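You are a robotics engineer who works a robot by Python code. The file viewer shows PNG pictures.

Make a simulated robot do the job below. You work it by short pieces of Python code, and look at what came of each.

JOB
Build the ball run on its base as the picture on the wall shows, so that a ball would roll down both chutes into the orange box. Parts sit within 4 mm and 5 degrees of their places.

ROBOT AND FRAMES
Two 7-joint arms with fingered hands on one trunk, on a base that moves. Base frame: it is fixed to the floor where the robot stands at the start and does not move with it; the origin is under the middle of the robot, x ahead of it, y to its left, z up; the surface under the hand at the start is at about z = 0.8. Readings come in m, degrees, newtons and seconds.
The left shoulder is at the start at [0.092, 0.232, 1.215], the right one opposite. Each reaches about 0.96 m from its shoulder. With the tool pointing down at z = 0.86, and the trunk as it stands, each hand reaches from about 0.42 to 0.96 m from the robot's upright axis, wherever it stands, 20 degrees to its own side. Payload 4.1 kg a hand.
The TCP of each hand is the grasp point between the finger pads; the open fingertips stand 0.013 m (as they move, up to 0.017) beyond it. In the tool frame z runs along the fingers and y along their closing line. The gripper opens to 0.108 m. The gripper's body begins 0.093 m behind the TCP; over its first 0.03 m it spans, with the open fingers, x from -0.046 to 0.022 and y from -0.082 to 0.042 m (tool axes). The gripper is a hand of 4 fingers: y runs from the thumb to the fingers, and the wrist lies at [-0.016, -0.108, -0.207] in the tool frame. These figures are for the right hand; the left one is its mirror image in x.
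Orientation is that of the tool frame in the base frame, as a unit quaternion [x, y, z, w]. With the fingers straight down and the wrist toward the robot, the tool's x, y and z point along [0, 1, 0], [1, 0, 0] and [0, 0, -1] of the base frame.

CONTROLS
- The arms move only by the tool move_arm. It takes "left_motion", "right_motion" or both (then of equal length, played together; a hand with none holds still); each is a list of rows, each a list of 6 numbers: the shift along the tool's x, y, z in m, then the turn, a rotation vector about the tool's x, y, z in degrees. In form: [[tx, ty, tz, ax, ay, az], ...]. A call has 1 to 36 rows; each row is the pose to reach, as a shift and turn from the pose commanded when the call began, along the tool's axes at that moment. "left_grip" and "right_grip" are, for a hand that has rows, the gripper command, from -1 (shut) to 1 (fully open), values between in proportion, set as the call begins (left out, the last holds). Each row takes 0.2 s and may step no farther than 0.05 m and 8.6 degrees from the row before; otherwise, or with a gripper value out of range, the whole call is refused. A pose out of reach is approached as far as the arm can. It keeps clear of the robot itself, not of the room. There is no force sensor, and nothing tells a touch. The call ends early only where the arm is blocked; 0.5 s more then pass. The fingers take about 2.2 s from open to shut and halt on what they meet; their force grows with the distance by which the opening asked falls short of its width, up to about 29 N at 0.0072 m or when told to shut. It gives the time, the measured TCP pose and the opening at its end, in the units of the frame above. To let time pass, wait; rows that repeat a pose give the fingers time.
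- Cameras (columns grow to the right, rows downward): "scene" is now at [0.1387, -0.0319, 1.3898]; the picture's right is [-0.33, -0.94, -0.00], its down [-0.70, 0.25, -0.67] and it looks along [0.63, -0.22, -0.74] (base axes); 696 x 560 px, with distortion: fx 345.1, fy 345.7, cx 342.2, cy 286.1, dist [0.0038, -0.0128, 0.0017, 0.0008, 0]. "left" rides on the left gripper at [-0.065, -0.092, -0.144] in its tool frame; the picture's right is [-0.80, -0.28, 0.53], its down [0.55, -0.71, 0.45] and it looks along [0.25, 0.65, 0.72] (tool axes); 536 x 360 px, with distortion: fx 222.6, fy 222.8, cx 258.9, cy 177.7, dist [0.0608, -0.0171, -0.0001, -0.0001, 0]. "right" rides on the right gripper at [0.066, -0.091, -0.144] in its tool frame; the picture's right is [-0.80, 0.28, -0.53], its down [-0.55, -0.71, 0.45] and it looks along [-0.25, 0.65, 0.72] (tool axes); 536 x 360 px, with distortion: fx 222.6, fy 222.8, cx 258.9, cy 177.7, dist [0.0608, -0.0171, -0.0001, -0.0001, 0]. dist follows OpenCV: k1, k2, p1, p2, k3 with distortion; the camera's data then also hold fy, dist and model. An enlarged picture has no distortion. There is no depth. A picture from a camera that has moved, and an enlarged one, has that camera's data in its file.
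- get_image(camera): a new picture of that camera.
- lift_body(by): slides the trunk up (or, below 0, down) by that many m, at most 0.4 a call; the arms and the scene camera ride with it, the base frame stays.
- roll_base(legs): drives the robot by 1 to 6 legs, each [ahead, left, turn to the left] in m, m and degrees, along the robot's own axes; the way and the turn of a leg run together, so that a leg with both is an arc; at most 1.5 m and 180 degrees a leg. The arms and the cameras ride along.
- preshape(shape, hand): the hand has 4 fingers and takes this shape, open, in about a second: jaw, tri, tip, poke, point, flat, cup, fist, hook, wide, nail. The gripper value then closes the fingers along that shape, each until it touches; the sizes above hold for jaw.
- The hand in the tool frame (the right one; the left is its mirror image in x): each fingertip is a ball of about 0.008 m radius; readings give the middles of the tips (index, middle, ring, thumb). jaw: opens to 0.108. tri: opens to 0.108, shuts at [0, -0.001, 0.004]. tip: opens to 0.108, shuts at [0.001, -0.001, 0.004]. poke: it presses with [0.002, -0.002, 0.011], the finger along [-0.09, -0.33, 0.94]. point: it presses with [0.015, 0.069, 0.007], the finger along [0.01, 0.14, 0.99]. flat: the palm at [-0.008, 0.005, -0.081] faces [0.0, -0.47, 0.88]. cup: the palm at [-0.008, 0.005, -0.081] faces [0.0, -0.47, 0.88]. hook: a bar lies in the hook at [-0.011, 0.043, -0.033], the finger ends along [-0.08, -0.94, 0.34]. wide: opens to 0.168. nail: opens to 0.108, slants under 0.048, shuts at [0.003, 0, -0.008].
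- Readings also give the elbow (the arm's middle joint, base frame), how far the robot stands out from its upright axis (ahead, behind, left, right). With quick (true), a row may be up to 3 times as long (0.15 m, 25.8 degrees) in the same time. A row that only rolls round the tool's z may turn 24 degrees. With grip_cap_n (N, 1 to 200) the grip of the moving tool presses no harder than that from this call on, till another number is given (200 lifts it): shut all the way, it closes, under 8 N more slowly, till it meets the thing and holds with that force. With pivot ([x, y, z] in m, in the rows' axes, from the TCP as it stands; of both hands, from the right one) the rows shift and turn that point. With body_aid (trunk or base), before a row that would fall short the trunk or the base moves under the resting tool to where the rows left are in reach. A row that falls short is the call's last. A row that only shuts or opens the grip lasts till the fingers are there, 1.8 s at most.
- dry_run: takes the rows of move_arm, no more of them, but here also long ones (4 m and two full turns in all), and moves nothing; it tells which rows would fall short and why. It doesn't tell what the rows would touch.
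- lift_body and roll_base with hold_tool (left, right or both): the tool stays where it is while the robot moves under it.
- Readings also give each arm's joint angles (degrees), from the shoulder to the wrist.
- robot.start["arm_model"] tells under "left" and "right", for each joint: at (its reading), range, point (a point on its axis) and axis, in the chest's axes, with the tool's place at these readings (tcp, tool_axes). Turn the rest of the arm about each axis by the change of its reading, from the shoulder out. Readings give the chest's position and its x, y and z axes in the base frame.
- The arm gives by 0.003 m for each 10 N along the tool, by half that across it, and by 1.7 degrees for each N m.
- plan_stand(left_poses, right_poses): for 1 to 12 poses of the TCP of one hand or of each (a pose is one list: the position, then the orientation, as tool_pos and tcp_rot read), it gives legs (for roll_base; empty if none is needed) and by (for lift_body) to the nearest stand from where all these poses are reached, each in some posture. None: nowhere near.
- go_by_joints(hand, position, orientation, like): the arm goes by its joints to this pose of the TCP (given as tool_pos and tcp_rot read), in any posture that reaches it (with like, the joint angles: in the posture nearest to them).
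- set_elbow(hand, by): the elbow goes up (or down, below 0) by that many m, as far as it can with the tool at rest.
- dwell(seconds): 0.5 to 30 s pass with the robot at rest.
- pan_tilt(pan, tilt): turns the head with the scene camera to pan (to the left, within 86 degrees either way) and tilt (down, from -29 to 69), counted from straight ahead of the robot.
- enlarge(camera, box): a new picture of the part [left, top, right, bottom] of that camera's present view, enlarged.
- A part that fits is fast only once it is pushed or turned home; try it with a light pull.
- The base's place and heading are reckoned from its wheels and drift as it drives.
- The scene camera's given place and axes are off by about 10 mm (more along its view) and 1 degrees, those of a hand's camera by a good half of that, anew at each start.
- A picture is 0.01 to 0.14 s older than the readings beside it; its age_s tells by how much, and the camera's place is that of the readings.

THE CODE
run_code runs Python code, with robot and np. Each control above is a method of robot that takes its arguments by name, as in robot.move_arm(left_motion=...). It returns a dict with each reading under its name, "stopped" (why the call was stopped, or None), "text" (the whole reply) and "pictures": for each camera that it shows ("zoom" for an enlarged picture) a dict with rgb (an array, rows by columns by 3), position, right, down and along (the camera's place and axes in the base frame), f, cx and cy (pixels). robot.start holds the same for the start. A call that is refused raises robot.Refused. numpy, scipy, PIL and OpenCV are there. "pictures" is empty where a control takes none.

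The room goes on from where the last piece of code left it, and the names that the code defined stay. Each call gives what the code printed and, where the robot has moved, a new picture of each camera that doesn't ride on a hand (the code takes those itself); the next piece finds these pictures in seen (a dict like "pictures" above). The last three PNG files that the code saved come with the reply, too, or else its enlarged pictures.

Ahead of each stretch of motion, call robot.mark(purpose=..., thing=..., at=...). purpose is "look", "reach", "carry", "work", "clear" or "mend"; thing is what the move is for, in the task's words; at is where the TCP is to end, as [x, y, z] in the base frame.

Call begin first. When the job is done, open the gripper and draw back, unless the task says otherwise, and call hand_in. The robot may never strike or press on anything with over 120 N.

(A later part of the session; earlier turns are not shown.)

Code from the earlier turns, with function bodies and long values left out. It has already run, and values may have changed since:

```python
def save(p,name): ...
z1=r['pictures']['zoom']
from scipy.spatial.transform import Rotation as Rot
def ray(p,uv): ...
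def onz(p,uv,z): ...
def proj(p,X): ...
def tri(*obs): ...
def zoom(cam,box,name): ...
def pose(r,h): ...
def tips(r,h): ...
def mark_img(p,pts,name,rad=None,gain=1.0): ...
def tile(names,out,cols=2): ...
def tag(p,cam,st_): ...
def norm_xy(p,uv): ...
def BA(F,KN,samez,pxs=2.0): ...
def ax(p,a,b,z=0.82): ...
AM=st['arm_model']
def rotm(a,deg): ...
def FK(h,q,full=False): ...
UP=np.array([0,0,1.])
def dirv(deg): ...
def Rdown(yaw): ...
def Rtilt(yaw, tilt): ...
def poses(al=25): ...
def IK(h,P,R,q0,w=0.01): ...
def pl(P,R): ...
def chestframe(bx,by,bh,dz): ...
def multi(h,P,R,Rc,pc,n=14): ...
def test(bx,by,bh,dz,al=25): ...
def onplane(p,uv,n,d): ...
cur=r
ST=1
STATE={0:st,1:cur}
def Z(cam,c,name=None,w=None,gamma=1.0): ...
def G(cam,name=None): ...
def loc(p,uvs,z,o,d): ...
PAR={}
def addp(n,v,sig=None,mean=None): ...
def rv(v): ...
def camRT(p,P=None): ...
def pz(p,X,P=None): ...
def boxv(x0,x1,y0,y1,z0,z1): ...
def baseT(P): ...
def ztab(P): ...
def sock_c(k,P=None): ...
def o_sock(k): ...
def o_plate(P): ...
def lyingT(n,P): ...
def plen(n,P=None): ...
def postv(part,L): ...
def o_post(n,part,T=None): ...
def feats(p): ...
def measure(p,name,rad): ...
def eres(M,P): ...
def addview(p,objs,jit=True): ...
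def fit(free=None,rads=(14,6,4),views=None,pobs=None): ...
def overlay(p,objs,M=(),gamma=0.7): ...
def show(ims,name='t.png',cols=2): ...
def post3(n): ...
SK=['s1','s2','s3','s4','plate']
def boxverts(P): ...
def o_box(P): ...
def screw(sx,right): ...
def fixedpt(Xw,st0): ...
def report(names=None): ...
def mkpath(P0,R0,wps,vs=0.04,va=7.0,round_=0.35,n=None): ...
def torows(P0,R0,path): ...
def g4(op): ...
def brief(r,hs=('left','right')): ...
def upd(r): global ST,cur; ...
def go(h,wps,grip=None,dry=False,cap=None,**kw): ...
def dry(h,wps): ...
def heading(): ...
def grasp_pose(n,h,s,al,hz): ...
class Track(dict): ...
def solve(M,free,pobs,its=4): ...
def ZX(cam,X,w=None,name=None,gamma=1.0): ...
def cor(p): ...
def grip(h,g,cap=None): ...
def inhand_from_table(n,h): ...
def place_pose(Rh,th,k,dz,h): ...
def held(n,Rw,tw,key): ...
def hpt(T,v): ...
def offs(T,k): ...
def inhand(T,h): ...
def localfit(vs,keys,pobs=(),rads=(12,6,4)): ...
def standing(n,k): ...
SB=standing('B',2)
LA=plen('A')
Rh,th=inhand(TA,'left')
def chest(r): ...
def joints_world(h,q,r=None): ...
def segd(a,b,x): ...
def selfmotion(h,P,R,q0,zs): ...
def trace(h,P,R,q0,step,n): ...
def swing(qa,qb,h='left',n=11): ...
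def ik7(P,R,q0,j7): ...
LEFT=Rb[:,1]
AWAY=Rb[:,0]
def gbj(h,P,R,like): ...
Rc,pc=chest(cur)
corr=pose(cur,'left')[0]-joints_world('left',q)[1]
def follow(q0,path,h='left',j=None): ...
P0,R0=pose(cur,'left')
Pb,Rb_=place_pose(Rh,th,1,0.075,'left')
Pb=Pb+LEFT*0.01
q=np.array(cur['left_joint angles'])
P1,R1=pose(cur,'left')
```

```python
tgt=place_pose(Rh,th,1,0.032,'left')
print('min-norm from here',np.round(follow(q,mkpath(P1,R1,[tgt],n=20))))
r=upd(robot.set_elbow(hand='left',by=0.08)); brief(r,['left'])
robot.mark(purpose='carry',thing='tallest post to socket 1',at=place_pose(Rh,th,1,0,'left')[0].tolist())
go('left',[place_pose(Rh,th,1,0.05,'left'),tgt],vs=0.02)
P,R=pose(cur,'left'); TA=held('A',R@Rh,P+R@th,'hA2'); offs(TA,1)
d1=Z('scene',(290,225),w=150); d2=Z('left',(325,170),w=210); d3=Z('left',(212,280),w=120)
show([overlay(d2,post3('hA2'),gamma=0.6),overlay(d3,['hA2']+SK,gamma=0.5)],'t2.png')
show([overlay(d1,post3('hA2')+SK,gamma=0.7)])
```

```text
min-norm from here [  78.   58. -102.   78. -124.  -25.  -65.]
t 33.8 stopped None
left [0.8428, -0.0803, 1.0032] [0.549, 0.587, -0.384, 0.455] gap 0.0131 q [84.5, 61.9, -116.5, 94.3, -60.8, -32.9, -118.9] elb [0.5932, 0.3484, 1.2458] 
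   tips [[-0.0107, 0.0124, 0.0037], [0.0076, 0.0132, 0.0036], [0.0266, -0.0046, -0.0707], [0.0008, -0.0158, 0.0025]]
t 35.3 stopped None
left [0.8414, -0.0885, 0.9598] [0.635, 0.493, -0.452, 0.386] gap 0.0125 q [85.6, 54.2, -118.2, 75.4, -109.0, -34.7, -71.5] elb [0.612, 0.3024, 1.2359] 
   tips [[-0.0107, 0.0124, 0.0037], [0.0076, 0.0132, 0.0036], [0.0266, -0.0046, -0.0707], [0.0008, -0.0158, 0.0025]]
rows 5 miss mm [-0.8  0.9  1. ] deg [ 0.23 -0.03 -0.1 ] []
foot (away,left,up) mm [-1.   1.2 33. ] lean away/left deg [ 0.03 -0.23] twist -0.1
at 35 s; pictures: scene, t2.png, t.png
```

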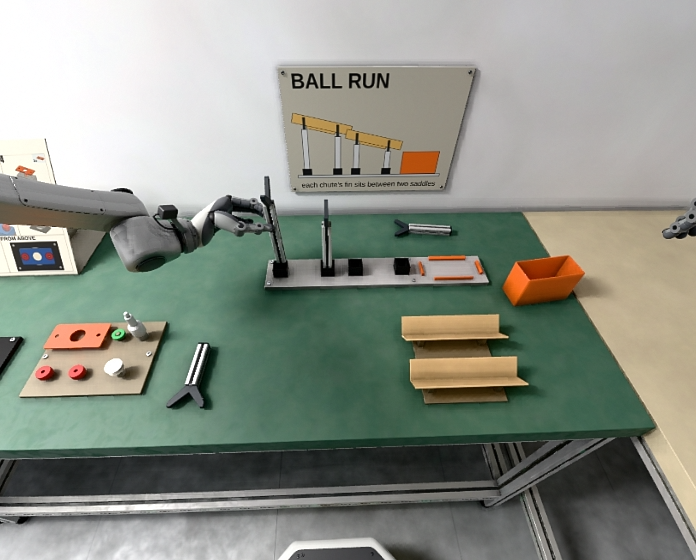

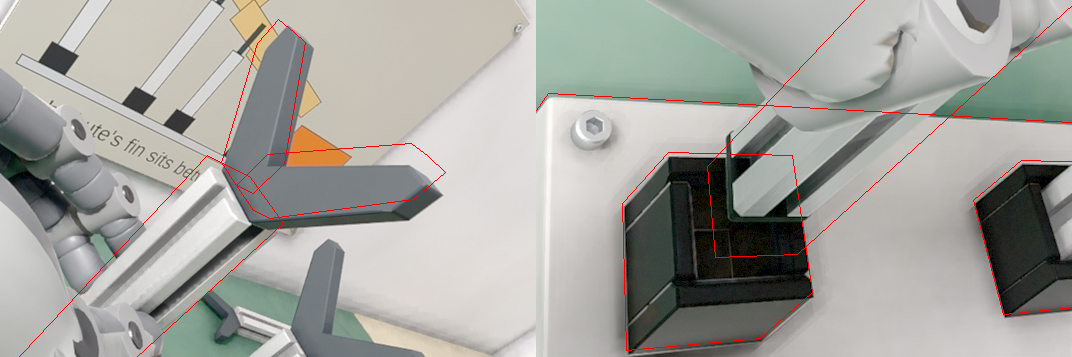

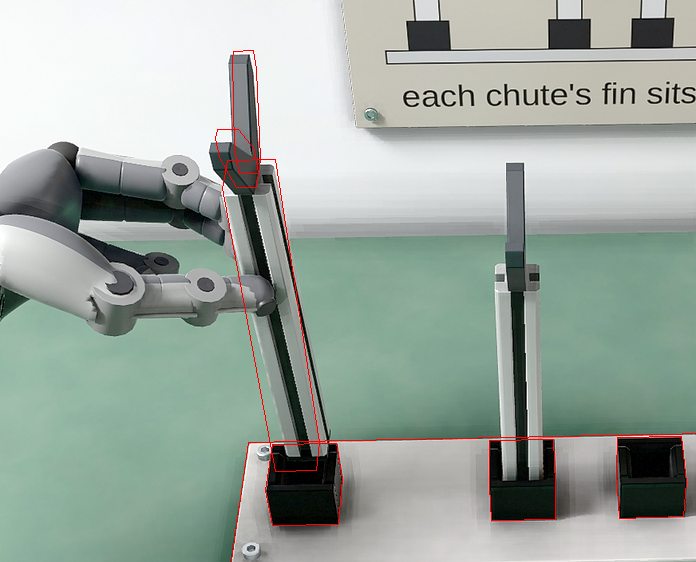

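```python
po=[(d3,np.array(uv),hpt(TA,v),0.0003) for uv,v in [((192,221),(.01,.01,0)),((190,134),(.01,-.01,0)),((272,219),(-.01,.01,0))]]
po2=[(d2,np.array(uv),hpt(TA,v),0.0003) for uv,v in [((268,166),(.004,0,LA+.012)),((443,195),(-.004,.032,LA+.038)),((285,25),(.004,-.032,LA+.038))]]
po2+=[(d1,np.array((229,56.)),hpt(TA,(.004,-.032,LA+.038)),0.0003)]
solve([],['hA2'],po+po2); offs(TA,1)
M=localfit([(d1,['s1','s2','s3','plate','hA2+','hA2-','stB+','stB-']),(d2,['hA2+','hA2-']),(d3,['s1','s2','plate'])],['hA2'],po+[(d3,np.array((59,127.5)),screw(1,0),0.0001)],rads=(8,5,4))
offs(TA,1); print(PAR[f'j_left{ST}'])
show([overlay(d2,post3('hA2'),M,gamma=0.6),overlay(d3,['hA2']+SK,M,gamma=0.5)],'t2.png')
show([overlay(d1,post3('hA2')+SK,M,gamma=0.7)])
```

```text
foot (away,left,up) mm [ 7.5 -4.2 31.6] lean away/left deg [-3.69  1.74] twist -0.79
edges 61 pts 428 median px 0.23
foot (away,left,up) mm [ 7.9 -3.8 32.3] lean away/left deg [-3.69  1.71] twist -1.69
[ 0.     -0.0006  0.      0.0005 -0.0004  0.0008]
at 35 s; pictures: t2.png, t.png
```

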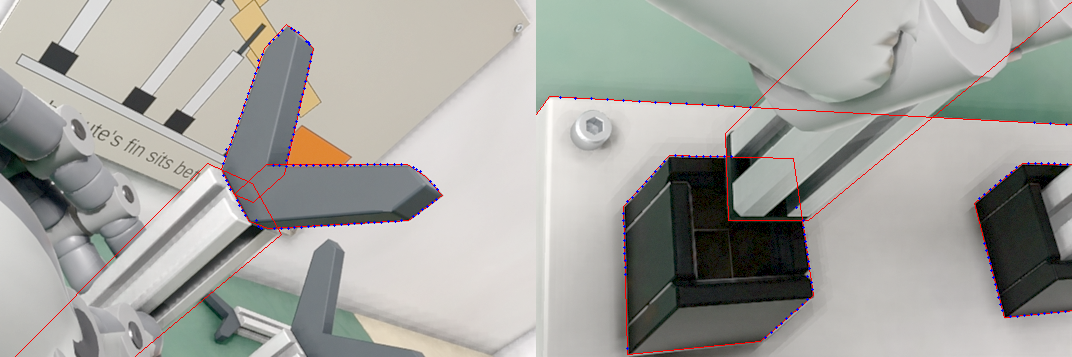

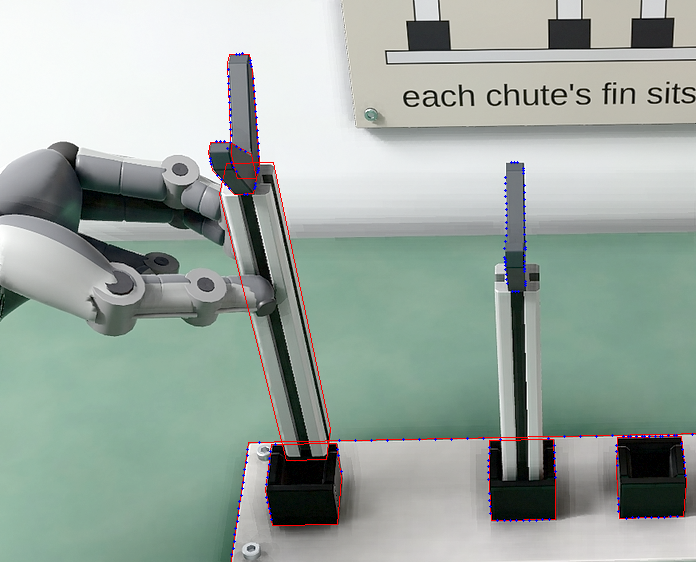

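```python
Rh,th=inhand(TA,'left')
go('left',[place_pose(Rh,th,1,0.029,'left')],vs=0.008,va=1.5)
P,R=pose(cur,'left'); TA=held('A',R@Rh,P+R@th,'hA3'); offs(TA,1)
d1=Z('scene',(290,225),w=150); d2=Z('left',(325,170),w=210); d3=Z('left',(212,280),w=120)
show([overlay(d2,post3('hA3'),gamma=0.6),overlay(d3,['hA3']+SK,gamma=0.5)],'t2.png')
M=localfit([(d1,['s1','s2','s3','plate','hA3+','hA3-','stB+','stB-']),(d2,['hA3+','hA3-']),(d3,['s1','s2','plate'])],['hA3'],rads=(10,5,4))
offs(TA,1)
show([overlay(d2,post3('hA3'),M,gamma=0.6),overlay(d3,['hA3']+SK,M,gamma=0.5)],'t.png')
```

```text
t 36.8 stopped None
left [0.8419, -0.0883, 0.9561] [0.623, 0.521, -0.455, 0.365] gap 0.0125 q [87.4, 54.6, -119.5, 77.3, -108.2, -30.7, -69.4] elb [0.613, 0.3039, 1.2453] 
   tips [[-0.0107, 0.0124, 0.0037], [0.0076, 0.0132, 0.0036], [0.0266, -0.0046, -0.0707], [0.0008, -0.0158, 0.0025]]
rows 5 miss mm [ 1.  -0.2 -1. ] deg [-0.21  0.04 -0.24] []
foot (away,left,up) mm [ 1.  -0.4 28.1] lean away/left deg [-0.01  0.21] twist -0.24
edges 62 pts 441 median px 0.25
foot (away,left,up) mm [-0.5 -1.4 29.1] lean away/left deg [0.12 0.38] twist -0.02
at 37 s; pictures: scene, t2.png, t.png
```

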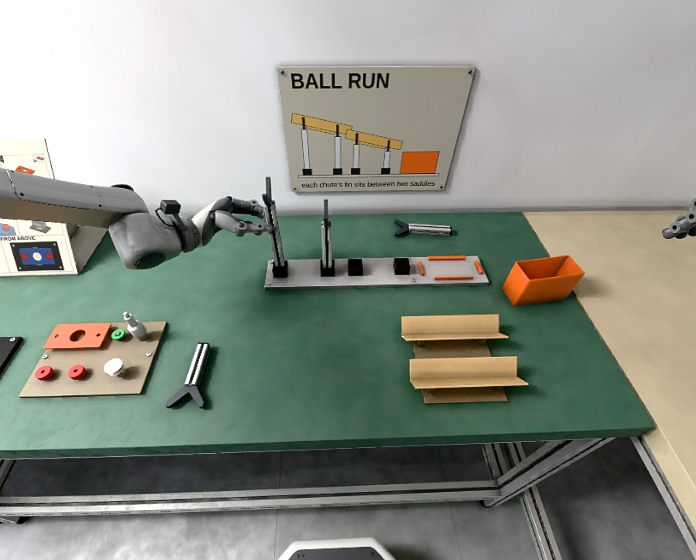

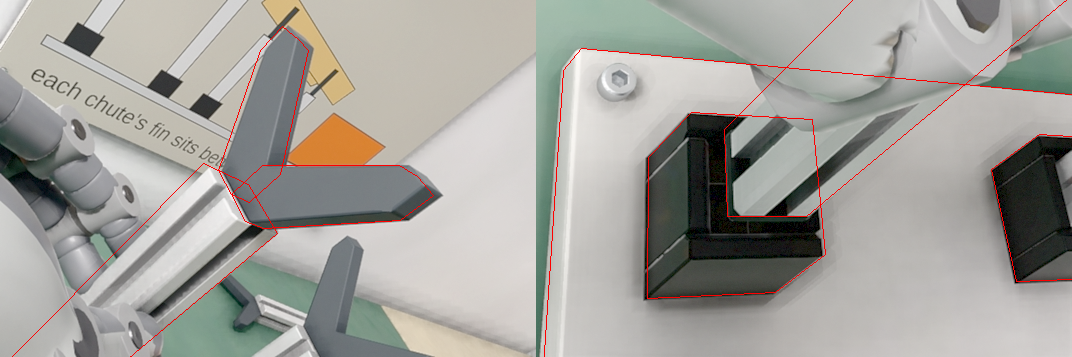

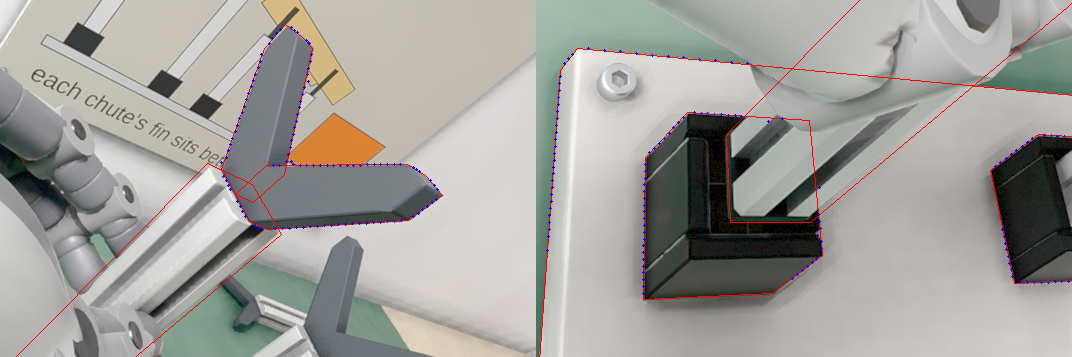

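```python
Rh,th=inhand(TA,'left')
go('left',[place_pose(Rh,th,1,0.024,'left'),place_pose(Rh,th,1,-0.002,'left')],vs=0.008,va=0.8)
P,R=pose(cur,'left'); TA=held('A',R@Rh,P+R@th,'hA4'); offs(TA,1)
d1=Z('scene',(290,232),w=140); d2=Z('left',(325,170),w=210); d3=Z('left',(235,275),w=140)
M=localfit([(d1,['s1','s2','s3','plate','hA4+','hA4-','stB+','stB-']),(d2,['hA4+','hA4-']),(d3,['s1','s2','plate'])],['hA4'],rads=(14,5,4))
offs(TA,1)
show([overlay(d2,post3('hA4'),M,gamma=0.6),overlay(d3,['hA4']+SK,M,gamma=0.5)],'t.png')
```

```text
t 38.5 stopped None
left [0.8416, -0.0882, 0.9279] [0.624, 0.523, -0.453, 0.363] gap 0.0125 q [84.1, 52.6, -118.7, 74.4, -108.6, -31.7, -70.6] elb [0.6166, 0.298, 1.2259] 
   tips [[-0.0107, 0.0124, 0.0037], [0.0074, 0.0126, 0.0035], [0.0266, -0.0046, -0.0707], [0.0008, -0.0158, 0.0025]]
rows 6 miss mm [-0.7 -0.5  2.8] deg [0.07 0.21 0.05] []
foot (away,left,up) mm [-1.  -0.6  0.8] lean away/left deg [ 0.22 -0.02] twist 0.05
edges 62 pts 408 median px 0.29
foot (away,left,up) mm [-0.4  0.1  1.4] lean away/left deg [ 0.   -0.02] twist -0.41
at 38 s; pictures: scene, t.png
```

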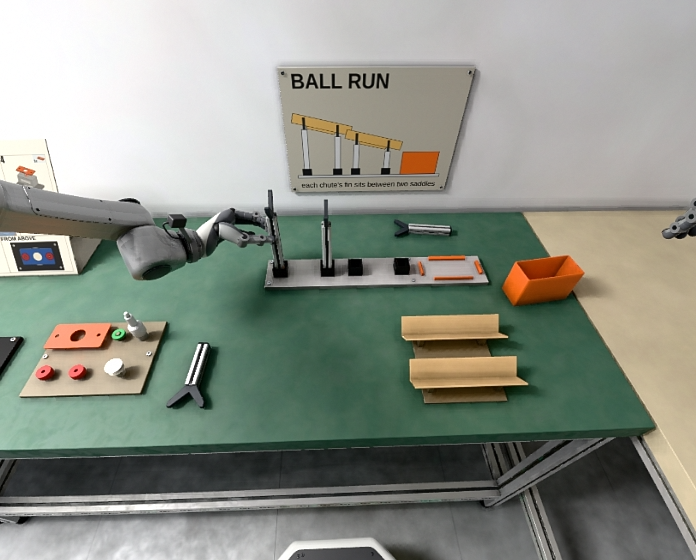

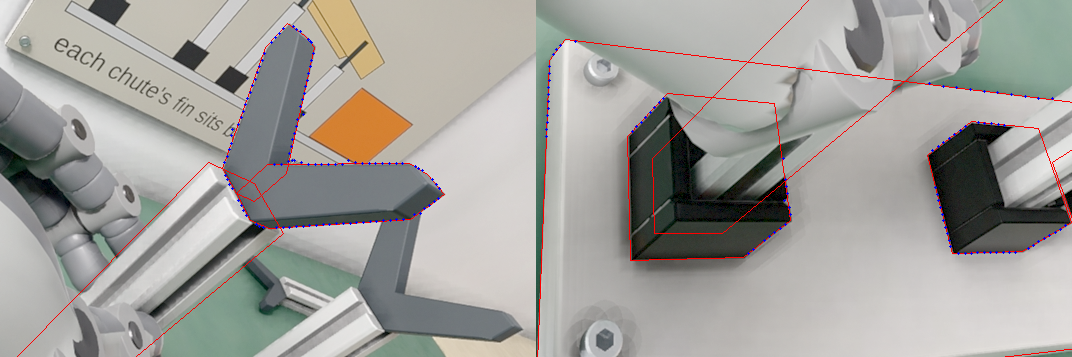

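```python
P0,R0=pose(cur,'left')
Pk=P0+LEFT*0.13-AWAY*0.08+UP*0.10
robot.mark(purpose='clear',thing='tallest post',at=Pk.tolist())
grip('left',g4(0.046))
P0,R0=pose(cur,'left')
Rk=rotm(UP,10)@Rtilt(heading(),-68)
go('left',[(P0-R0[:,2]*0.06,R0),(Pk,Rk)])
Lp=G('left','L.png')
```

```text
t 40.1 stopped None
left [0.8424, -0.0886, 0.9258] [0.624, 0.524, -0.453, 0.362] gap 0.0473 q [84.0, 52.6, -118.7, 74.5, -108.5, -31.7, -70.8] elb [0.6171, 0.2956, 1.2267] 
   tips [[-0.0094, 0.0305, 0.0042], [0.0093, 0.0299, 0.0047], [0.0273, -0.008, -0.0593], [0.0025, -0.0321, 0.0034]]
t 42.0 stopped None
left [0.7938, 0.0583, 1.027] [0.602, 0.569, -0.407, 0.386] gap 0.0475 q [95.9, 80.6, -123.9, 98.7, -112.0, -24.4, -72.8] elb [0.5162, 0.435, 1.315] 
   tips [[-0.0094, 0.0305, 0.0042], [0.0093, 0.0299, 0.0047], [0.0273, -0.008, -0.0593], [0.0025, -0.0321, 0.0034]]
rows 7 miss mm [-0.5  1.4 -0.9] deg [-0.21 -0.08  0.4 ] []
at 42 s; pictures: scene, L.png
```

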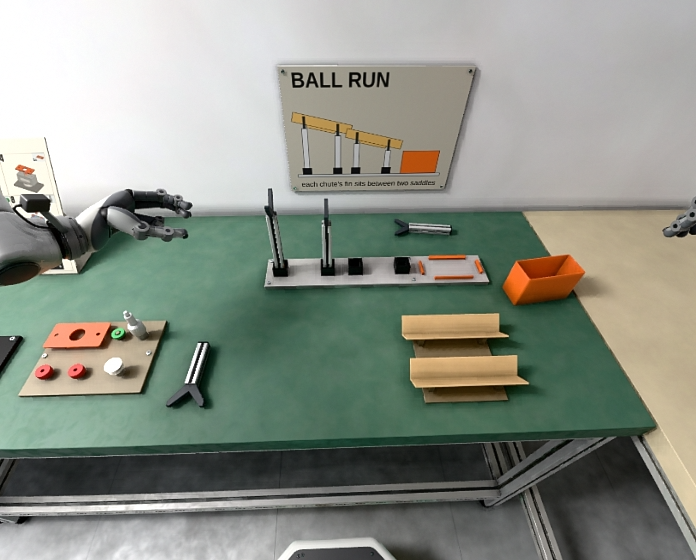

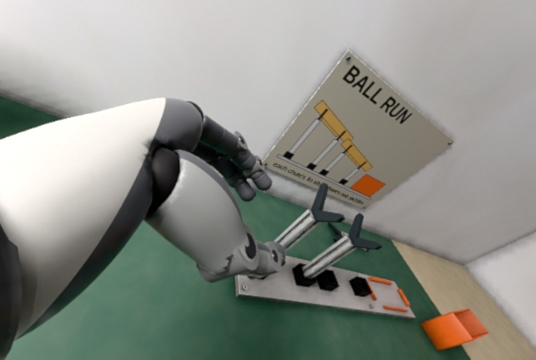

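```python
def sim(h,q0,path,k=0.0,r=None):
    Rc,pc=chest(r or cur); rg=np.array(AM[h]['range']); mid=rg.mean(1); hw=(rg[:,1]-rg[:,0])/2
    q=np.array(q0,float); out=[]
    for P,R in path:
        for it in range(4):
            p,Rt,pts,axs=FK(h,q,True); Jm=np.vstack([np.cross(axs,p-pts).T,0.3*axs.T])
            e=np.r_[Rc.T@(P-pc)-p,0.3*Rot.from_matrix(Rc.T@R@Rt.T).as_rotvec()]
            free=np.ones(7,bool)
            for _ in range(3):
                Jf=Jm*free; Ji=Jf.T@np.linalg.inv(Jf@Jf.T+1e-4*np.eye(6))
                dq=np.degrees(Ji@e+(np.eye(7)-Ji@Jf)@(-k*((q-mid)/hw)*free))
                bad=((q+dq<rg[:,0])|(q+dq>rg[:,1]))&free
                if not bad.any(): break
                free&=~bad
            q=np.clip(q+dq*min(1,15/np.abs(dq).max()),rg[:,0],rg[:,1])
        p,Rt=FK(h,q); out.append((q.copy(),np.linalg.norm(Rc.T@(P-pc)-p)))
    return out
ks=sorted(STATE)
for a,b in zip(ks[:-1],ks[1:]):
    Pa_,Ra_=pose(STATE[a],'left'); Pb_,Rb2=pose(STATE[b],'left')
    if np.linalg.norm(Pa_-Pb_)>0.15 and a>0:
        path=mkpath(Pa_,Ra_,[(Pa_+UP*0.07,Ra_),(Pb_+UP*0.03,Rb2),(Pb_,Rb2)],n=20)
        print('real',STATE[b]['left_joint angles'])
        for k in (0,0.01,0.04): print('  ',k,np.round(sim('left',STATE[a]['left_joint angles'],path,k)[-1][0]))
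PgD,RgD=grasp_pose('D','right',0.088,22,0.017); print(PgD)
dry('right',[(PgD+UP*0.2-AWAY*0.2,RgD),(PgD+UP*0.08,RgD),(PgD,RgD)])
```

```text
real [85.7, 28.9, -93.0, 122.5, -133.3, 99.4, -77.5]
   0 [  83.   29.  -90.  122. -134.  101.  -81.]
   0.01 [  89.   28.  -96.  121. -131.   96.  -75.]
   0.04 [  98.   25. -104.  121. -127.   89.  -69.]
real [80.6, 46.4, -104.2, 75.5, -107.6, -20.1, -77.7]
   0 [  83.   45. -109.   74. -104.  -23.  -78.]
   0.01 [  82.   45. -107.   74. -106.  -22.  -77.]
   0.04 [  80.   46. -103.   75. -111.  -19.  -75.]
real [105.4, 51.2, -132.4, 98.0, -128.9, 41.6, -93.5]
   0 [ 112.   42. -145.   97. -129.   34.  -82.]
   0.01 [ 111.   43. -144.   97. -128.   35.  -84.]
   0.04 [ 106.   50. -133.   97. -128.   41.  -94.]
real [38.6, 45.1, -41.3, 76.5, -55.2, 26.0, -171.3]
   0 [  38.   44.  -40.   75.  -57.   27. -171.]
   0.01 [  38.   43.  -39.   75.  -58.   28. -170.]
   0.04 [  38.   44.  -40.   75.  -58.   28. -171.]
real [95.9, 80.6, -123.9, 98.7, -112.0, -24.4, -72.8]
   0 [  97.   80. -126.   98. -110.  -25.  -74.]
   0.01 [  89.   82. -113.   99. -119.  -19.  -68.]
   0.04 [  81.   84. -100.  101. -132.  -14.  -58.]
[ 0.9074 -0.4775  0.8169]
right hand would fall short: row 1, 2, 3 (row 1: joint 2, 7 at its end (1 is at the shoulder); short by 0.274 m and 19.0 degrees; another posture of the arm reaches the last pose; with body_aid the robot looks for a place from which the rows are in reach)
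right fingertips at the last pose, as now bent (base frame): [[0.967, -0.493, 0.812], [0.961, -0.51, 0.819], [0.956, -0.524, 0.829], [0.847, -0.464, 0.819]]
at 42 s; pictures: scene
```

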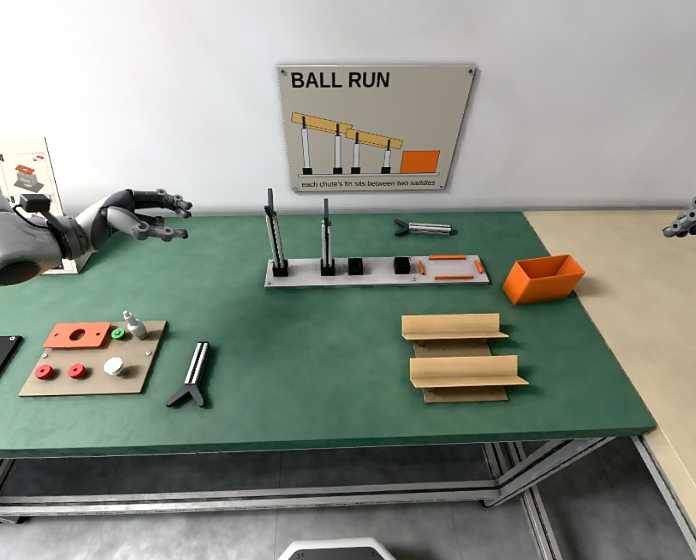

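```python
Rc,pc=chest(cur); qR=np.array(cur['right_joint angles']); PR0,RR0=pose(cur,'right')
pR=Rc@FK('right',qR)[0]+pc
for qq in trace('right',pR,RR0,qR,8,40)[::3]: print(np.round(qq),np.round(joints_world('right',qq)[0][3],2))
print()
for qq in trace('right',pR,RR0,qR,-8,40)[::3]: print(np.round(qq),np.round(joints_world('right',qq)[0][3],2))
def nominal_inhand(n,P,R):
    Rp,tp=lyingT(n,PAR); return R.T@Rp,R.T@(tp-P)
def obst():
    pts=[o_box(PAR)[np.argsort(-o_box(PAR)[:,2])[:8]]]
    for c in ([0.571,-0.395],[0.478,-0.372]):
        pts.append(np.array([np.r_[c,0.85]+LEFT*a+AWAY*b for a in np.linspace(-.098,.098,7) for b in (-.028,.028)]))
    return np.vstack(pts)
def clearance(h,q,O):
    J,_=joints_world(h,q)
    return min(min(segd(J[a],J[a+1],x) for x in O) for a in (3,4,5)),J[3:,2].min()-0.8
def runplan(h,q0,P0,R0,legs,k=0.01,O=None):
    O=obst() if O is None else O; q=q0
    for name,wps in legs:
        path=mkpath(P0,R0,wps); out=sim(h,q,path,k); q=out[-1][0]; P0,R0=wps[-1]
        cl=np.array([clearance(h,o[0],O) for o in out]).min(0)
        print(f'{name:8s}',np.round(q),'err',round(max(o[1] for o in out),3),'elbow',np.round(joints_world(h,q)[0][3],2),'clear',np.round(cl,3))
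    return q
def postlegs(n,k,s,al):
    Pg,Rg=grasp_pose(n,'right',s,al,0.017); Rh,th=nominal_inhand(n,Pg,Rg)
    Ph,Rp=place_pose(Rh,th,k,0.037,'right'); Pp,_=place_pose(Rh,th,k,0,'right')
    return Pg,Rg,Ph,Pp,Rp
def legsDC(aD=22,aC=26):
    PgD,RgD,PhD,PpD,RpD=postlegs('D',3,0.088,aD); PgC,RgC,PhC,PpC,RpC=postlegs('C',4,0.066,aC)
    return [('D',[(PgD+UP*0.08,RgD),(PgD,RgD)]),('s3',[(PgD+UP*0.08,RgD),(PhD+UP*0.03,RpD),(PpD,RpD)]),
    ('C',[(PpD-RpD[:,2]*0.06,RpD),(PpD-RpD[:,2]*0.07-AWAY*0.13+UP*0.03,rotm(UP,15)@RpD@rotm([0,1,0],-15)),(PgC+UP*0.10,RgC),(PgC,RgC)]),
    ('s4',[(PgC+UP*0.09,RgC),(PhC+UP*0.04-AWAY*0.12,rotm(UP,12)@RpC@rotm([0,1,0],-12)),(PhC+UP*0.03,RpC),(PpC,RpC)])]
Pv=PgD+UP*0.18-AWAY*0.12
for seed in ([75,45,-80,90,50,-60,60],[95,40,-110,70,60,-50,80],[95,45,-100,60,-105,45,-130],[105,40,-125,60,-90,40,-140]):
    q0,ep,er,_=IK('right',Rc.T@(Pv-pc),Rc.T@RgD,seed,w=0.00001); print('start',np.round(q0),round(ep,4))
    runplan('right',q0,Pv,RgD,legsDC())
```

```text
[  3. 147. -45. 127.  27.   8. 101.] [ 0.08 -0.5   1.5 ]
[  5. 145. -45. 124.  10.  10. 117.] [ 0.07 -0.51  1.49]
[  8. 142. -46. 120.  -7.  13. 133.] [ 0.06 -0.52  1.48]
[ 11. 139. -45. 117. -24.  16. 148.] [ 0.05 -0.54  1.47]
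[ 17. 135. -46. 114. -41.  21. 163.] [ 0.03 -0.55  1.45]
[ 28. 130. -49. 113. -55.  29. 175.] [ 0.02 -0.57  1.42]
[ 44. 126. -58. 112. -65.  36. 182.] [ 0.01 -0.59  1.38]
[ 62. 123. -70. 112. -72.  42. 186.] [-0.   -0.6   1.36]
[ 80. 122. -85. 112. -77.  46. 188.] [-0.   -0.61  1.34]
[ 98. 122. -99. 112. -81.  50. 189.] [-0.01 -0.62  1.31]
[ 116.  123. -114.  112.  -84.   55.  190.] [-0.01 -0.62  1.29]
[ 134.  125. -127.  111.  -89.   61.  190.] [-0.   -0.63  1.26]
[ 152.  131. -138.  110.  -94.   69.  190.] [ 0.   -0.63  1.22]
[ 168.  139. -144.  110. -101.   81.  188.] [ 0.03 -0.63  1.15]

[  3. 147. -45. 127.  27.   8. 101.] [ 0.08 -0.5   1.5 ]
[  1. 149. -43. 129.  45.   7.  85.] [ 0.09 -0.49  1.51]
[ -1. 151. -40. 131.  62.   7.  70.] [ 0.1  -0.48  1.52]
[ -7. 157. -38. 132.  79.  12.  57.] [ 0.13 -0.46  1.53]
[-17. 167. -39. 132.  89.  27.  53.] [ 0.2  -0.41  1.54]
[-28. 179. -43. 131.  94.  43.  54.] [ 0.28 -0.37  1.53]
[-40. 188. -50. 130.  98.  60.  56.] [ 0.36 -0.33  1.48]
[-52. 196. -58. 130. 102.  76.  58.] [ 0.42 -0.31  1.42]
[-66. 202. -67. 129. 108.  92.  62.] [ 0.46 -0.31  1.34]
[-80. 206. -77. 129. 114. 106.  67.] [ 0.48 -0.32  1.26]
[-93. 206. -86. 128. 123. 119.  74.] [ 0.48 -0.34  1.18]
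[-106.  205.  -95.  127.  135.  129.   83.] [ 0.46 -0.37  1.11]
[-117.  201. -102.  125.  149.  136.   96.] [ 0.43 -0.4   1.06]
[-126.  197. -107.  122.  164.  139.  109.] [ 0.39 -0.43  1.03]
start [ 91.  51. -97.  95.  55. -76.  73.] 0.0
D        [ 74.  20. -94.  35.  53. -53.  53.] err 0.0 elbow [ 0.5  -0.39  1.1 ] clear [0.209 0.174]
s3       [ 41.  44. -51.  94.  68. -15.  67.] err 0.0 elbow [ 0.32 -0.55  1.  ] clear [0.117 0.146]
C        [ 67.   8. -92. 103.  20. -59.  30.] err 0.0 elbow [ 0.48 -0.32  1.04] clear [0.127 0.154]
s4       [ 36.  50. -40.  89.  97. -26.  34.] err 0.0 elbow [ 0.28 -0.58  1.01] clear [0.079 0.135]
start [ 101.   50. -113.   96.   61.  -67.   79.] 0.0
D        [  77.   21. -105.   37.   62.  -50.   56.] err 0.0 elbow [ 0.5  -0.39  1.12] clear [0.22  0.174]
s3       [ 45.  47. -61.  93.  60.  -8.  79.] err 0.0 elbow [ 0.33 -0.56  1.03] clear [0.121 0.146]
C        [ 74.   9. -99. 103.  20. -54.  40.] err 0.0 elbow [ 0.5  -0.31  1.08] clear [0.13  0.154]
s4       [ 41.  54. -48.  89. 106. -20.  31.] err 0.0 elbow [ 0.29 -0.6   1.04] clear [0.079 0.135]
start [ 102.   48. -106.   74. -109.   65. -125.] 0.0
D        [  78.   15.  -94.    6. -104.   45. -159.] err 0.003 elbow [ 0.51 -0.35  1.12] clear [0.237 0.175]
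s3       [  37.   37.  -40.   71.  -65.   26. -172.] err 0.0 elbow [ 0.32 -0.52  0.96] clear [0.093 0.131]
C        [  79.    8.  -85.   91. -141.   51. -159.] err 0.0 elbow [ 0.52 -0.3   1.12] clear [0.101 0.134]
s4       [  27.   26.   -2.   66.  -95.   55. -172.] err 0.021 elbow [ 0.29 -0.48  0.9 ] clear [0.071 0.08 ]
start [ 112.   43. -126.   73.  -96.   53. -122.] 0.0
D        [  79.   15. -114.    5.  -85.   44. -159.] err 0.003 elbow [ 0.51 -0.35  1.11] clear [0.239 0.175]
s3       [  37.   37.  -40.   71.  -65.   26. -172.] err 0.0 elbow [ 0.32 -0.52  0.96] clear [0.092 0.13 ]
C        [  79.    8.  -85.   91. -141.   51. -159.] err 0.0 elbow [ 0.52 -0.3   1.12] clear [0.101 0.134]
s4       [  27.   26.   -1.   66.  -95.   55. -172.] err 0.021 elbow [ 0.29 -0.48  0.9 ] clear [0.071 0.08 ]
at 42 s; pictures: none, as the robot has not moved
```

```python
def tf(X): return np.array([X@AWAY,X@LEFT,X[2]])
def jpath(h,qa,qb,Pb,n=11):
    Pa=pose(cur,h)[0]
    for t in np.linspace(0,1,n):
        qq=qa+(qb-qa)*t; J,p=joints_world(h,qq); print(round(t,1),'tcp',np.round(tf(p),2),'dev',round(segd(Pa,Pb,p),2),'elb',np.round(tf(J[3]),2),'wr',np.round(tf(J[6]),2))
for Pv in (PgD+UP*0.18-AWAY*0.12, PgD+UP*0.24-AWAY*0.25):
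    qv,ep,er,_=IK('right',Rc.T@(Pv-pc),Rc.T@RgD,[95,40,-110,70,60,-50,80],w=0.00001); print(np.round(qv),tf(Pv)); jpath('right',qR,qv,Pv)
```

```text
[ 101.   50. -113.   96.   61.  -67.   79.] [ 0.8741 -0.2513  0.9969]
0.0 tcp [ 0.57 -0.51  1.09] dev 0.0 elb [ 0.19 -0.47  1.5 ] wr [ 0.49 -0.53  1.25]
0.1 tcp [ 0.59 -0.56  1.09] dev 0.05 elb [ 0.17 -0.52  1.46] wr [ 0.49 -0.57  1.24]
0.2 tcp [ 0.62 -0.59  1.06] dev 0.09 elb [ 0.17 -0.56  1.4 ] wr [ 0.51 -0.6   1.21]
0.3 tcp [ 0.65 -0.59  1.03] dev 0.13 elb [ 0.18 -0.6   1.35] wr [ 0.53 -0.6   1.17]
0.4 tcp [ 0.69 -0.57  0.99] dev 0.15 elb [ 0.22 -0.61  1.3 ] wr [ 0.58 -0.59  1.13]
0.5 tcp [ 0.73 -0.53  0.95] dev 0.16 elb [ 0.28 -0.61  1.26] wr [ 0.63 -0.55  1.1 ]
0.6 tcp [ 0.77 -0.48  0.93] dev 0.16 elb [ 0.34 -0.6   1.24] wr [ 0.68 -0.5   1.08]
0.7 tcp [ 0.81 -0.41  0.92] dev 0.14 elb [ 0.4  -0.57  1.24] wr [ 0.73 -0.43  1.08]
0.8 tcp [ 0.83 -0.35  0.93] dev 0.1 elb [ 0.46 -0.52  1.25] wr [ 0.76 -0.35  1.09]
0.9 tcp [ 0.86 -0.3   0.95] dev 0.06 elb [ 0.51 -0.46  1.28] wr [ 0.79 -0.27  1.12]
1.0 tcp [ 0.87 -0.25  1.  ] dev 0.0 elb [ 0.54 -0.39  1.32] wr [ 0.8  -0.2   1.15]
[ 112.   62. -114.  125.   62.  -77.   89.] [ 0.7441 -0.2513  1.0569]
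0.0 tcp [ 0.57 -0.51  1.09] dev 0.0 elb [ 0.19 -0.47  1.5 ] wr [ 0.49 -0.53  1.25]
0.1 tcp [ 0.59 -0.54  1.09] dev 0.03 elb [ 0.16 -0.52  1.46] wr [ 0.49 -0.55  1.24]
0.2 tcp [ 0.6  -0.55  1.07] dev 0.05 elb [ 0.16 -0.56  1.41] wr [ 0.5  -0.57  1.22]
0.3 tcp [ 0.63 -0.54  1.05] dev 0.08 elb [ 0.17 -0.59  1.37] wr [ 0.52 -0.56  1.19]
0.4 tcp [ 0.66 -0.51  1.02] dev 0.1 elb [ 0.2  -0.6   1.32] wr [ 0.55 -0.54  1.16]
0.5 tcp [ 0.69 -0.47  1.  ] dev 0.11 elb [ 0.25 -0.61  1.29] wr [ 0.59 -0.5   1.15]
0.6 tcp [ 0.71 -0.41  0.99] dev 0.1 elb [ 0.3  -0.6   1.28] wr [ 0.62 -0.44  1.14]
0.7 tcp [ 0.73 -0.36  0.99] dev 0.09 elb [ 0.36 -0.58  1.28] wr [ 0.65 -0.38  1.15]
0.8 tcp [ 0.74 -0.31  1.  ] dev 0.07 elb [ 0.41 -0.55  1.3 ] wr [ 0.67 -0.31  1.16]
0.9 tcp [ 0.74 -0.27  1.02] dev 0.04 elb [ 0.45 -0.5   1.34] wr [ 0.68 -0.25  1.19]
1.0 tcp [ 0.74 -0.25  1.06] dev 0.0 elb [ 0.48 -0.45  1.39] wr [ 0.67 -0.2   1.21]
at 42 s; pictures: none, as the robot has not moved
```

```python
Pv=PgD+UP*0.26-AWAY*0.20
qv,ep,er,_=IK('right',Rc.T@(Pv-pc),Rc.T@RgD,[100,45,-110,90,60,-60,80],w=0.00001); print(np.round(qv),tf(Pv)); jpath('right',qR,qv,Pv,n=6)
runplan('right',qv,Pv,RgD,legsDC(22,28))
robot.mark(purpose='reach',thing='third post (113 mm)',at=PgD.tolist())
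r=upd(robot.preshape(shape='tri',hand='right'))
ok=gbj('right',Pv,RgD,qv)
Rp_=G('right','R.png')
```

```text
[ 113.   59. -115.  114.   66.  -72.   83.] [ 0.7941 -0.2513  1.0769]
0.0 tcp [ 0.57 -0.51  1.09] dev 0.0 elb [ 0.19 -0.47  1.5 ] wr [ 0.49 -0.53  1.25]
0.2 tcp [ 0.61 -0.56  1.08] dev 0.07 elb [ 0.16 -0.56  1.41] wr [ 0.5  -0.58  1.22]
0.4 tcp [ 0.68 -0.53  1.02] dev 0.11 elb [ 0.21 -0.61  1.32] wr [ 0.56 -0.56  1.16]
0.6 tcp [ 0.74 -0.43  0.99] dev 0.12 elb [ 0.32 -0.6   1.28] wr [ 0.65 -0.46  1.14]
0.8 tcp [ 0.78 -0.32  1.  ] dev 0.08 elb [ 0.43 -0.54  1.31] wr [ 0.71 -0.33  1.17]
1.0 tcp [ 0.79 -0.25  1.08] dev 0.0 elb [ 0.49 -0.42  1.39] wr [ 0.72 -0.2   1.23]
D        [  78.   21. -107.   37.   63.  -50.   57.] err 0.0 elbow [ 0.5  -0.39  1.12] clear [0.221 0.174]
s3       [ 46.  47. -61.  93.  59.  -8.  81.] err 0.0 elbow [ 0.33 -0.57  1.03] clear [0.121 0.146]
C        [  74.    8. -100.  103.   18.  -56.   41.] err 0.0 elbow [ 0.5  -0.31  1.08] clear [0.13  0.154]
s4       [ 42.  55. -51.  90. 102. -19.  35.] err 0.0 elbow [ 0.29 -0.6   1.05] clear [0.086 0.14 ]
t 47.3 stopped None
right [0.7144, -0.4304, 1.0767] [0.806, 0.56, -0.16, 0.108] gap 0.1056 q [111.3, 59.8, -111.1, 115.0, 65.4, -75.5, 81.6] elb [0.3749, -0.5379, 1.3832] 
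   tips [[0.0102, 0.0613, 0.0039], [-0.0097, 0.0622, 0.0044], [-0.0271, -0.0087, -0.0588], [-0.0069, -0.0608, 0.0025]]
at 47 s; pictures: scene, R.png
```

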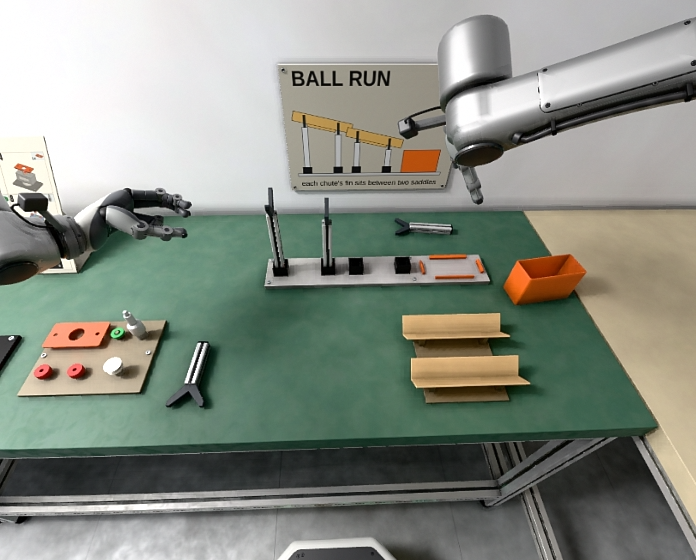

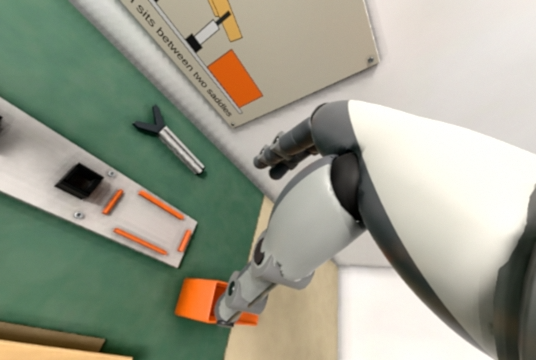

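```python
SA=standing('A',1)
g1=Z('right',(90,190),w=110); g2=Z('right',(168,140),w=120); g3=Z('right',(160,230),w=120); g4_=Z('right',(235,110))
l1=Z('left',(335,225),w=120); l2=Z('left',(330,283),w=130); e1=Z('scene',(305,235),w=130)
addview(g1,['s4','plate']); addview(g2,post3('D')); addview(g3,['plate'])
addview(l1,['stA+','stA-','stB+','stB-']); addview(l2,['s2','s4','plate']); addview(e1,['s1','s2','s3','plate','stA+','stA-','stB+','stB-'])
M=fit(rads=(10,4)); report(['cal_right','base','pD','pC']); offs(SA,1); offs(SB,2)
show([overlay(g1,SK,M),overlay(g2,post3('D'),M),overlay(l1,post3('stA')+post3('stB'),M),overlay(g4_,[])],'t2.png')
Xp,e=tri((cor(z1),(578,466)),(cor(Rp_),(233,128))); print('poster corner',tf(Xp),e,'post D',tf(PgD))
```

```text
edges 625 pts 5690 median px 0.33
cal_right [ 0.0088  0.0042  0.0064 -0.0078  0.001  -0.0055] +- [0.0005 0.0005 0.0006 0.0011 0.0011 0.001 ]
base [ 0.8393 -0.0954 -0.2364  0.8122] +- [0.0006 0.0003 0.0008 0.0003]
pD [ 0.8764 -0.5591  1.2154] +- [0.0006 0.0005 0.0016]
pC [0.6823 0.0815 2.8553] +- [0.0006 0.0004 0.002 ]
foot (away,left,up) mm [-0.6 -0.1  0.7] lean away/left deg [0.33 0.08] twist -0.21
foot (away,left,up) mm [0.2 1.7 0.4] lean away/left deg [ 0.01 -0.67] twist -0.45
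poster corner [ 1.0877 -0.3302  0.8722] [0.0003, 0.0003] post D [ 0.9941 -0.2513  0.8169]
at 47 s; pictures: t2.png
```

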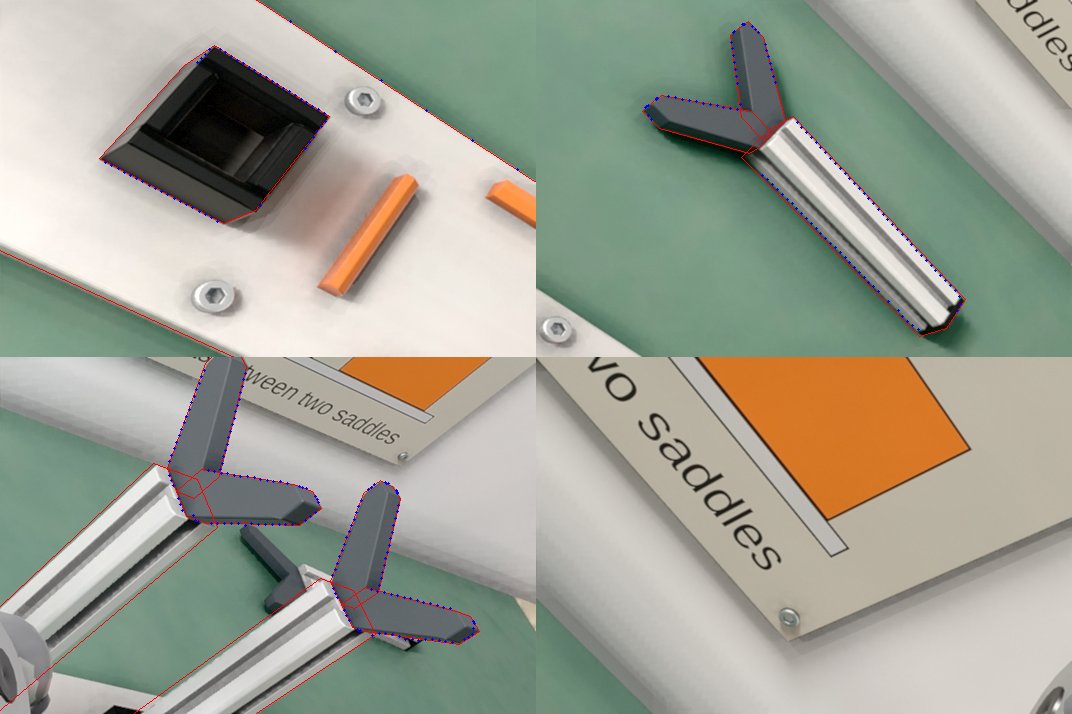

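```python
PgD,RgD=grasp_pose('D','right',0.088,20,0.016); PgD=PgD+RgD[:,1]*0.0015
go('right',[(PgD+UP*0.14-AWAY*0.02,RgD),(PgD+UP*0.04,RgD)],grip=g4(0.042))
Rp_=G('right','R.png')
c1=Z('right',(175,195),w=190); addview(c1,['D','D+*','D-*'])
M=fit(rads=(8,4)); report(['cal_right','base','pD'])
show([overlay(c1,post3('D'),M)],'t2.png')
```

```text
t 50.4 stopped None
right [0.9083, -0.4758, 0.8581] [0.809, 0.562, -0.141, 0.101] gap 0.0412 q [84.7, 28.3, -111.9, 51.7, 64.8, -50.2, 64.0] elb [0.4987, -0.4248, 1.1759] 
   tips [[0.0095, 0.0277, 0.0044], [-0.0095, 0.0283, 0.0038], [-0.0272, -0.0076, -0.0604], [-0.0018, -0.0293, 0.003]]
rows 10 miss mm [-0.1  1.3  1.8] deg [-0.07 -0.28 -0.01] []
edges 639 pts 5800 median px 0.33
cal_right [ 0.008   0.004   0.0057 -0.0084  0.0025 -0.005 ] +- [0.0004 0.0005 0.0006 0.001  0.001  0.0009]
base [ 0.8395 -0.0956 -0.237   0.8123] +- [0.0005 0.0003 0.0008 0.0003]
pD [ 0.8763 -0.5594  1.2146] +- [0.0006 0.0004 0.0015]
at 50 s; pictures: scene, R.png, t2.png
```

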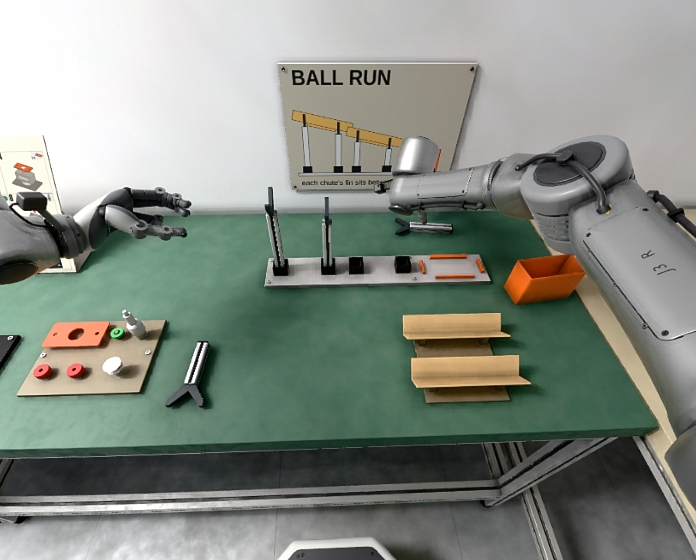

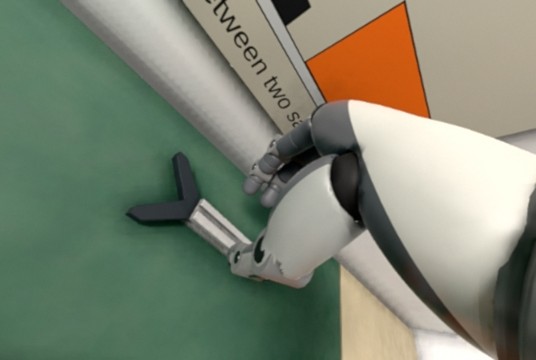

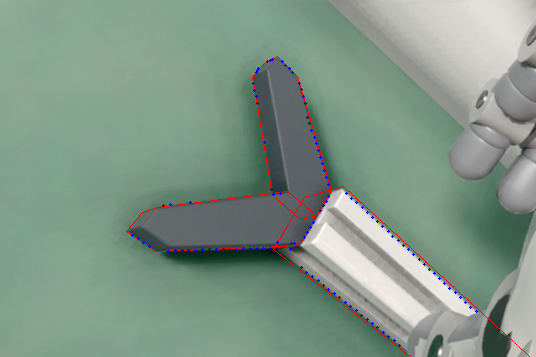

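```python
PgD,RgD=grasp_pose('D','right',0.088,20,0.016); PgD=PgD+RgD[:,1]*0.0015
go('right',[(PgD,RgD)],vs=0.02)
grip('right',-1)
c1=Z('right',(215,215),w=220); show([overlay(c1,post3('D'),gamma=0.6)])
Rh,th=inhand_from_table('D','right'); P0,R0=pose(cur,'right')
Ph,Rpl=place_pose(Rh,th,3,0.025+0.010,'right')
wps=[(P0+UP*0.08,R0),(Ph+UP*0.035-LEFT*0.01,Rpl),(Ph,Rpl)]
path=mkpath(P0,R0,wps); out=sim('right',cur['right_joint angles'],path,0.01)
for (p,R),(qq,e) in zip(path,out): print(np.round(tf(p+R@th)-tf(sock_c(3)),3),np.round(tf(p+R@(th+Rh[:,2]*0.151))-tf(sock_c(3)),3),np.round(qq),np.round(clearance('right',qq,obst()),3))
```

```text
t 51.4 stopped None
right [0.9087, -0.4785, 0.8165] [0.809, 0.562, -0.142, 0.1] gap 0.0413 q [80.7, 23.7, -113.2, 43.4, 66.0, -46.7, 62.3] elb [0.5029, -0.402, 1.1398] 
   tips [[0.0095, 0.0277, 0.0044], [-0.0095, 0.0283, 0.0038], [-0.0272, -0.0076, -0.0604], [-0.0018, -0.0293, 0.003]]
rows 4 miss mm [ 0.3 -1.1  0.2] deg [-0.04 -0.12  0.01] []
t 53.1 stopped None
right [0.9093, -0.4797, 0.8166] [0.809, 0.561, -0.141, 0.101] gap 0.0164 q [80.7, 23.8, -113.2, 43.5, 65.7, -46.6, 62.6] elb [0.4991, -0.4076, 1.1404] 
   tips [[0.0088, 0.0132, 0.0056], [-0.01, 0.0154, 0.0048], [-0.0272, -0.0076, -0.0604], [-0.0004, -0.0211, 0.0031]]
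[ 0.145 -0.267  0.02 ] [ 0.163 -0.117  0.02 ] [  82.   25. -111.   45.   66.  -48.   61.] [0.249 0.197]
[ 0.144 -0.267  0.059] [ 0.162 -0.117  0.06 ] [  85.   29. -109.   50.   65.  -51.   61.] [0.282 0.236]
[ 0.138 -0.259  0.075] [ 0.156 -0.11   0.085] [  86.   33. -106.   57.   65.  -52.   63.] [0.3   0.261]
[ 0.127 -0.245  0.071] [ 0.143 -0.097  0.099] [  86.   38. -103.   64.   64.  -50.   66.] [0.295 0.269]
[ 0.116 -0.228  0.066] [ 0.131 -0.085  0.113] [ 85.  42. -99.  70.  64. -48.  69.] [0.288 0.275]
[ 0.105 -0.211  0.062] [ 0.118 -0.075  0.126] [ 83.  45. -95.  75.  64. -45.  71.] [0.281 0.279]
[ 0.093 -0.193  0.059] [ 0.105 -0.065  0.139] [ 81.  48. -92.  79.  63. -42.  74.] [0.273 0.28 ]
[ 0.082 -0.173  0.056] [ 0.093 -0.056  0.151] [ 78.  51. -88.  83.  63. -38.  76.] [0.264 0.278]
[ 0.071 -0.152  0.055] [ 0.08  -0.048  0.163] [ 75.  53. -85.  87.  63. -34.  78.] [0.255 0.274]
[ 0.06  -0.131  0.054] [ 0.067 -0.04   0.175] [ 72.  54. -81.  89.  63. -30.  80.] [0.245 0.268]
[ 0.049 -0.109  0.055] [ 0.054 -0.034  0.185] [ 68.  56. -78.  92.  62. -26.  82.] [0.236 0.26 ]
[ 0.037 -0.087  0.056] [ 0.042 -0.028  0.195] [ 64.  56. -75.  94.  61. -21.  85.] [0.225 0.251]
[ 0.026 -0.064  0.059] [ 0.029 -0.022  0.204] [ 60.  56. -71.  96.  60. -17.  87.] [0.21  0.239]
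[ 0.015 -0.04   0.063] [ 0.016 -0.017  0.212] [ 55.  55. -67.  97.  58. -13.  89.] [0.195 0.227]
[ 0.003 -0.017  0.068] [ 0.004 -0.011  0.219] [ 51.  53. -63.  98.  57.  -9.  90.] [0.182 0.213]
[ 0.    -0.004  0.05 ] [ 0.    -0.004  0.201] [ 48.  51. -62.  97.  56.  -8.  89.] [0.16  0.189]
[0.    0.    0.035] [0.    0.    0.186] [ 47.  49. -62.  96.  56.  -7.  88.] [0.145 0.174]
at 53 s; pictures: scene, t.png
```

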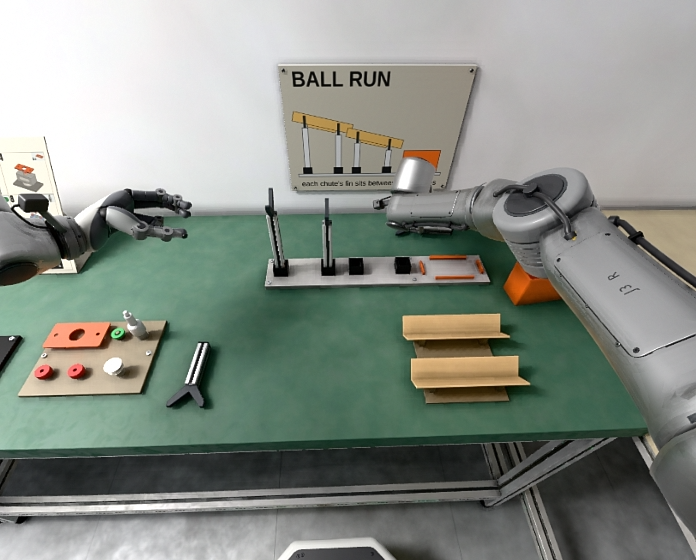

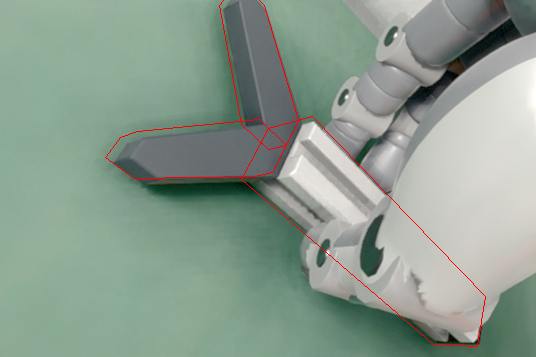

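```python
robot.mark(purpose='carry',thing='third post to socket 3',at=(Ph-UP*0.035).tolist())
go('right',wps)
P,R=pose(cur,'right'); TD=held('D',R@Rh,P+R@th,'hD')
Rp_=G('right','R.png')
d1=Z('scene',(365,238),w=130); d2=Z('right',(200,190),w=200); d3=Z('right',(300,285),w=130); l1=ZX('left',sock_c(3)+UP*0.10,w=150)
show([overlay(d2,post3('hD'),gamma=0.6),overlay(d3,['hD']+SK,gamma=0.5),overlay(l1,SK+post3('hD'),gamma=0.6)],'t2.png')
show([overlay(d1,post3('hD')+SK,gamma=0.7)])
```

```text
t 57.8 stopped None
right [0.7993, -0.2718, 0.9341] [0.646, 0.503, 0.45, -0.357] gap 0.0127 q [48.2, 50.2, -64.2, 95.7, 45.9, -5.4, 98.8] elb [0.3324, -0.5789, 1.0446] 
   tips [[0.0067, 0.0128, 0.0047], [-0.0112, 0.0116, 0.0032], [-0.0266, -0.0047, -0.0712], [-0.0003, -0.0168, 0.0031]]
rows 17 miss mm [-0.7  0.8  0.6] deg [0.19 0.4  0.03] []
at 58 s; pictures: scene, R.png, t2.png, t.png
```

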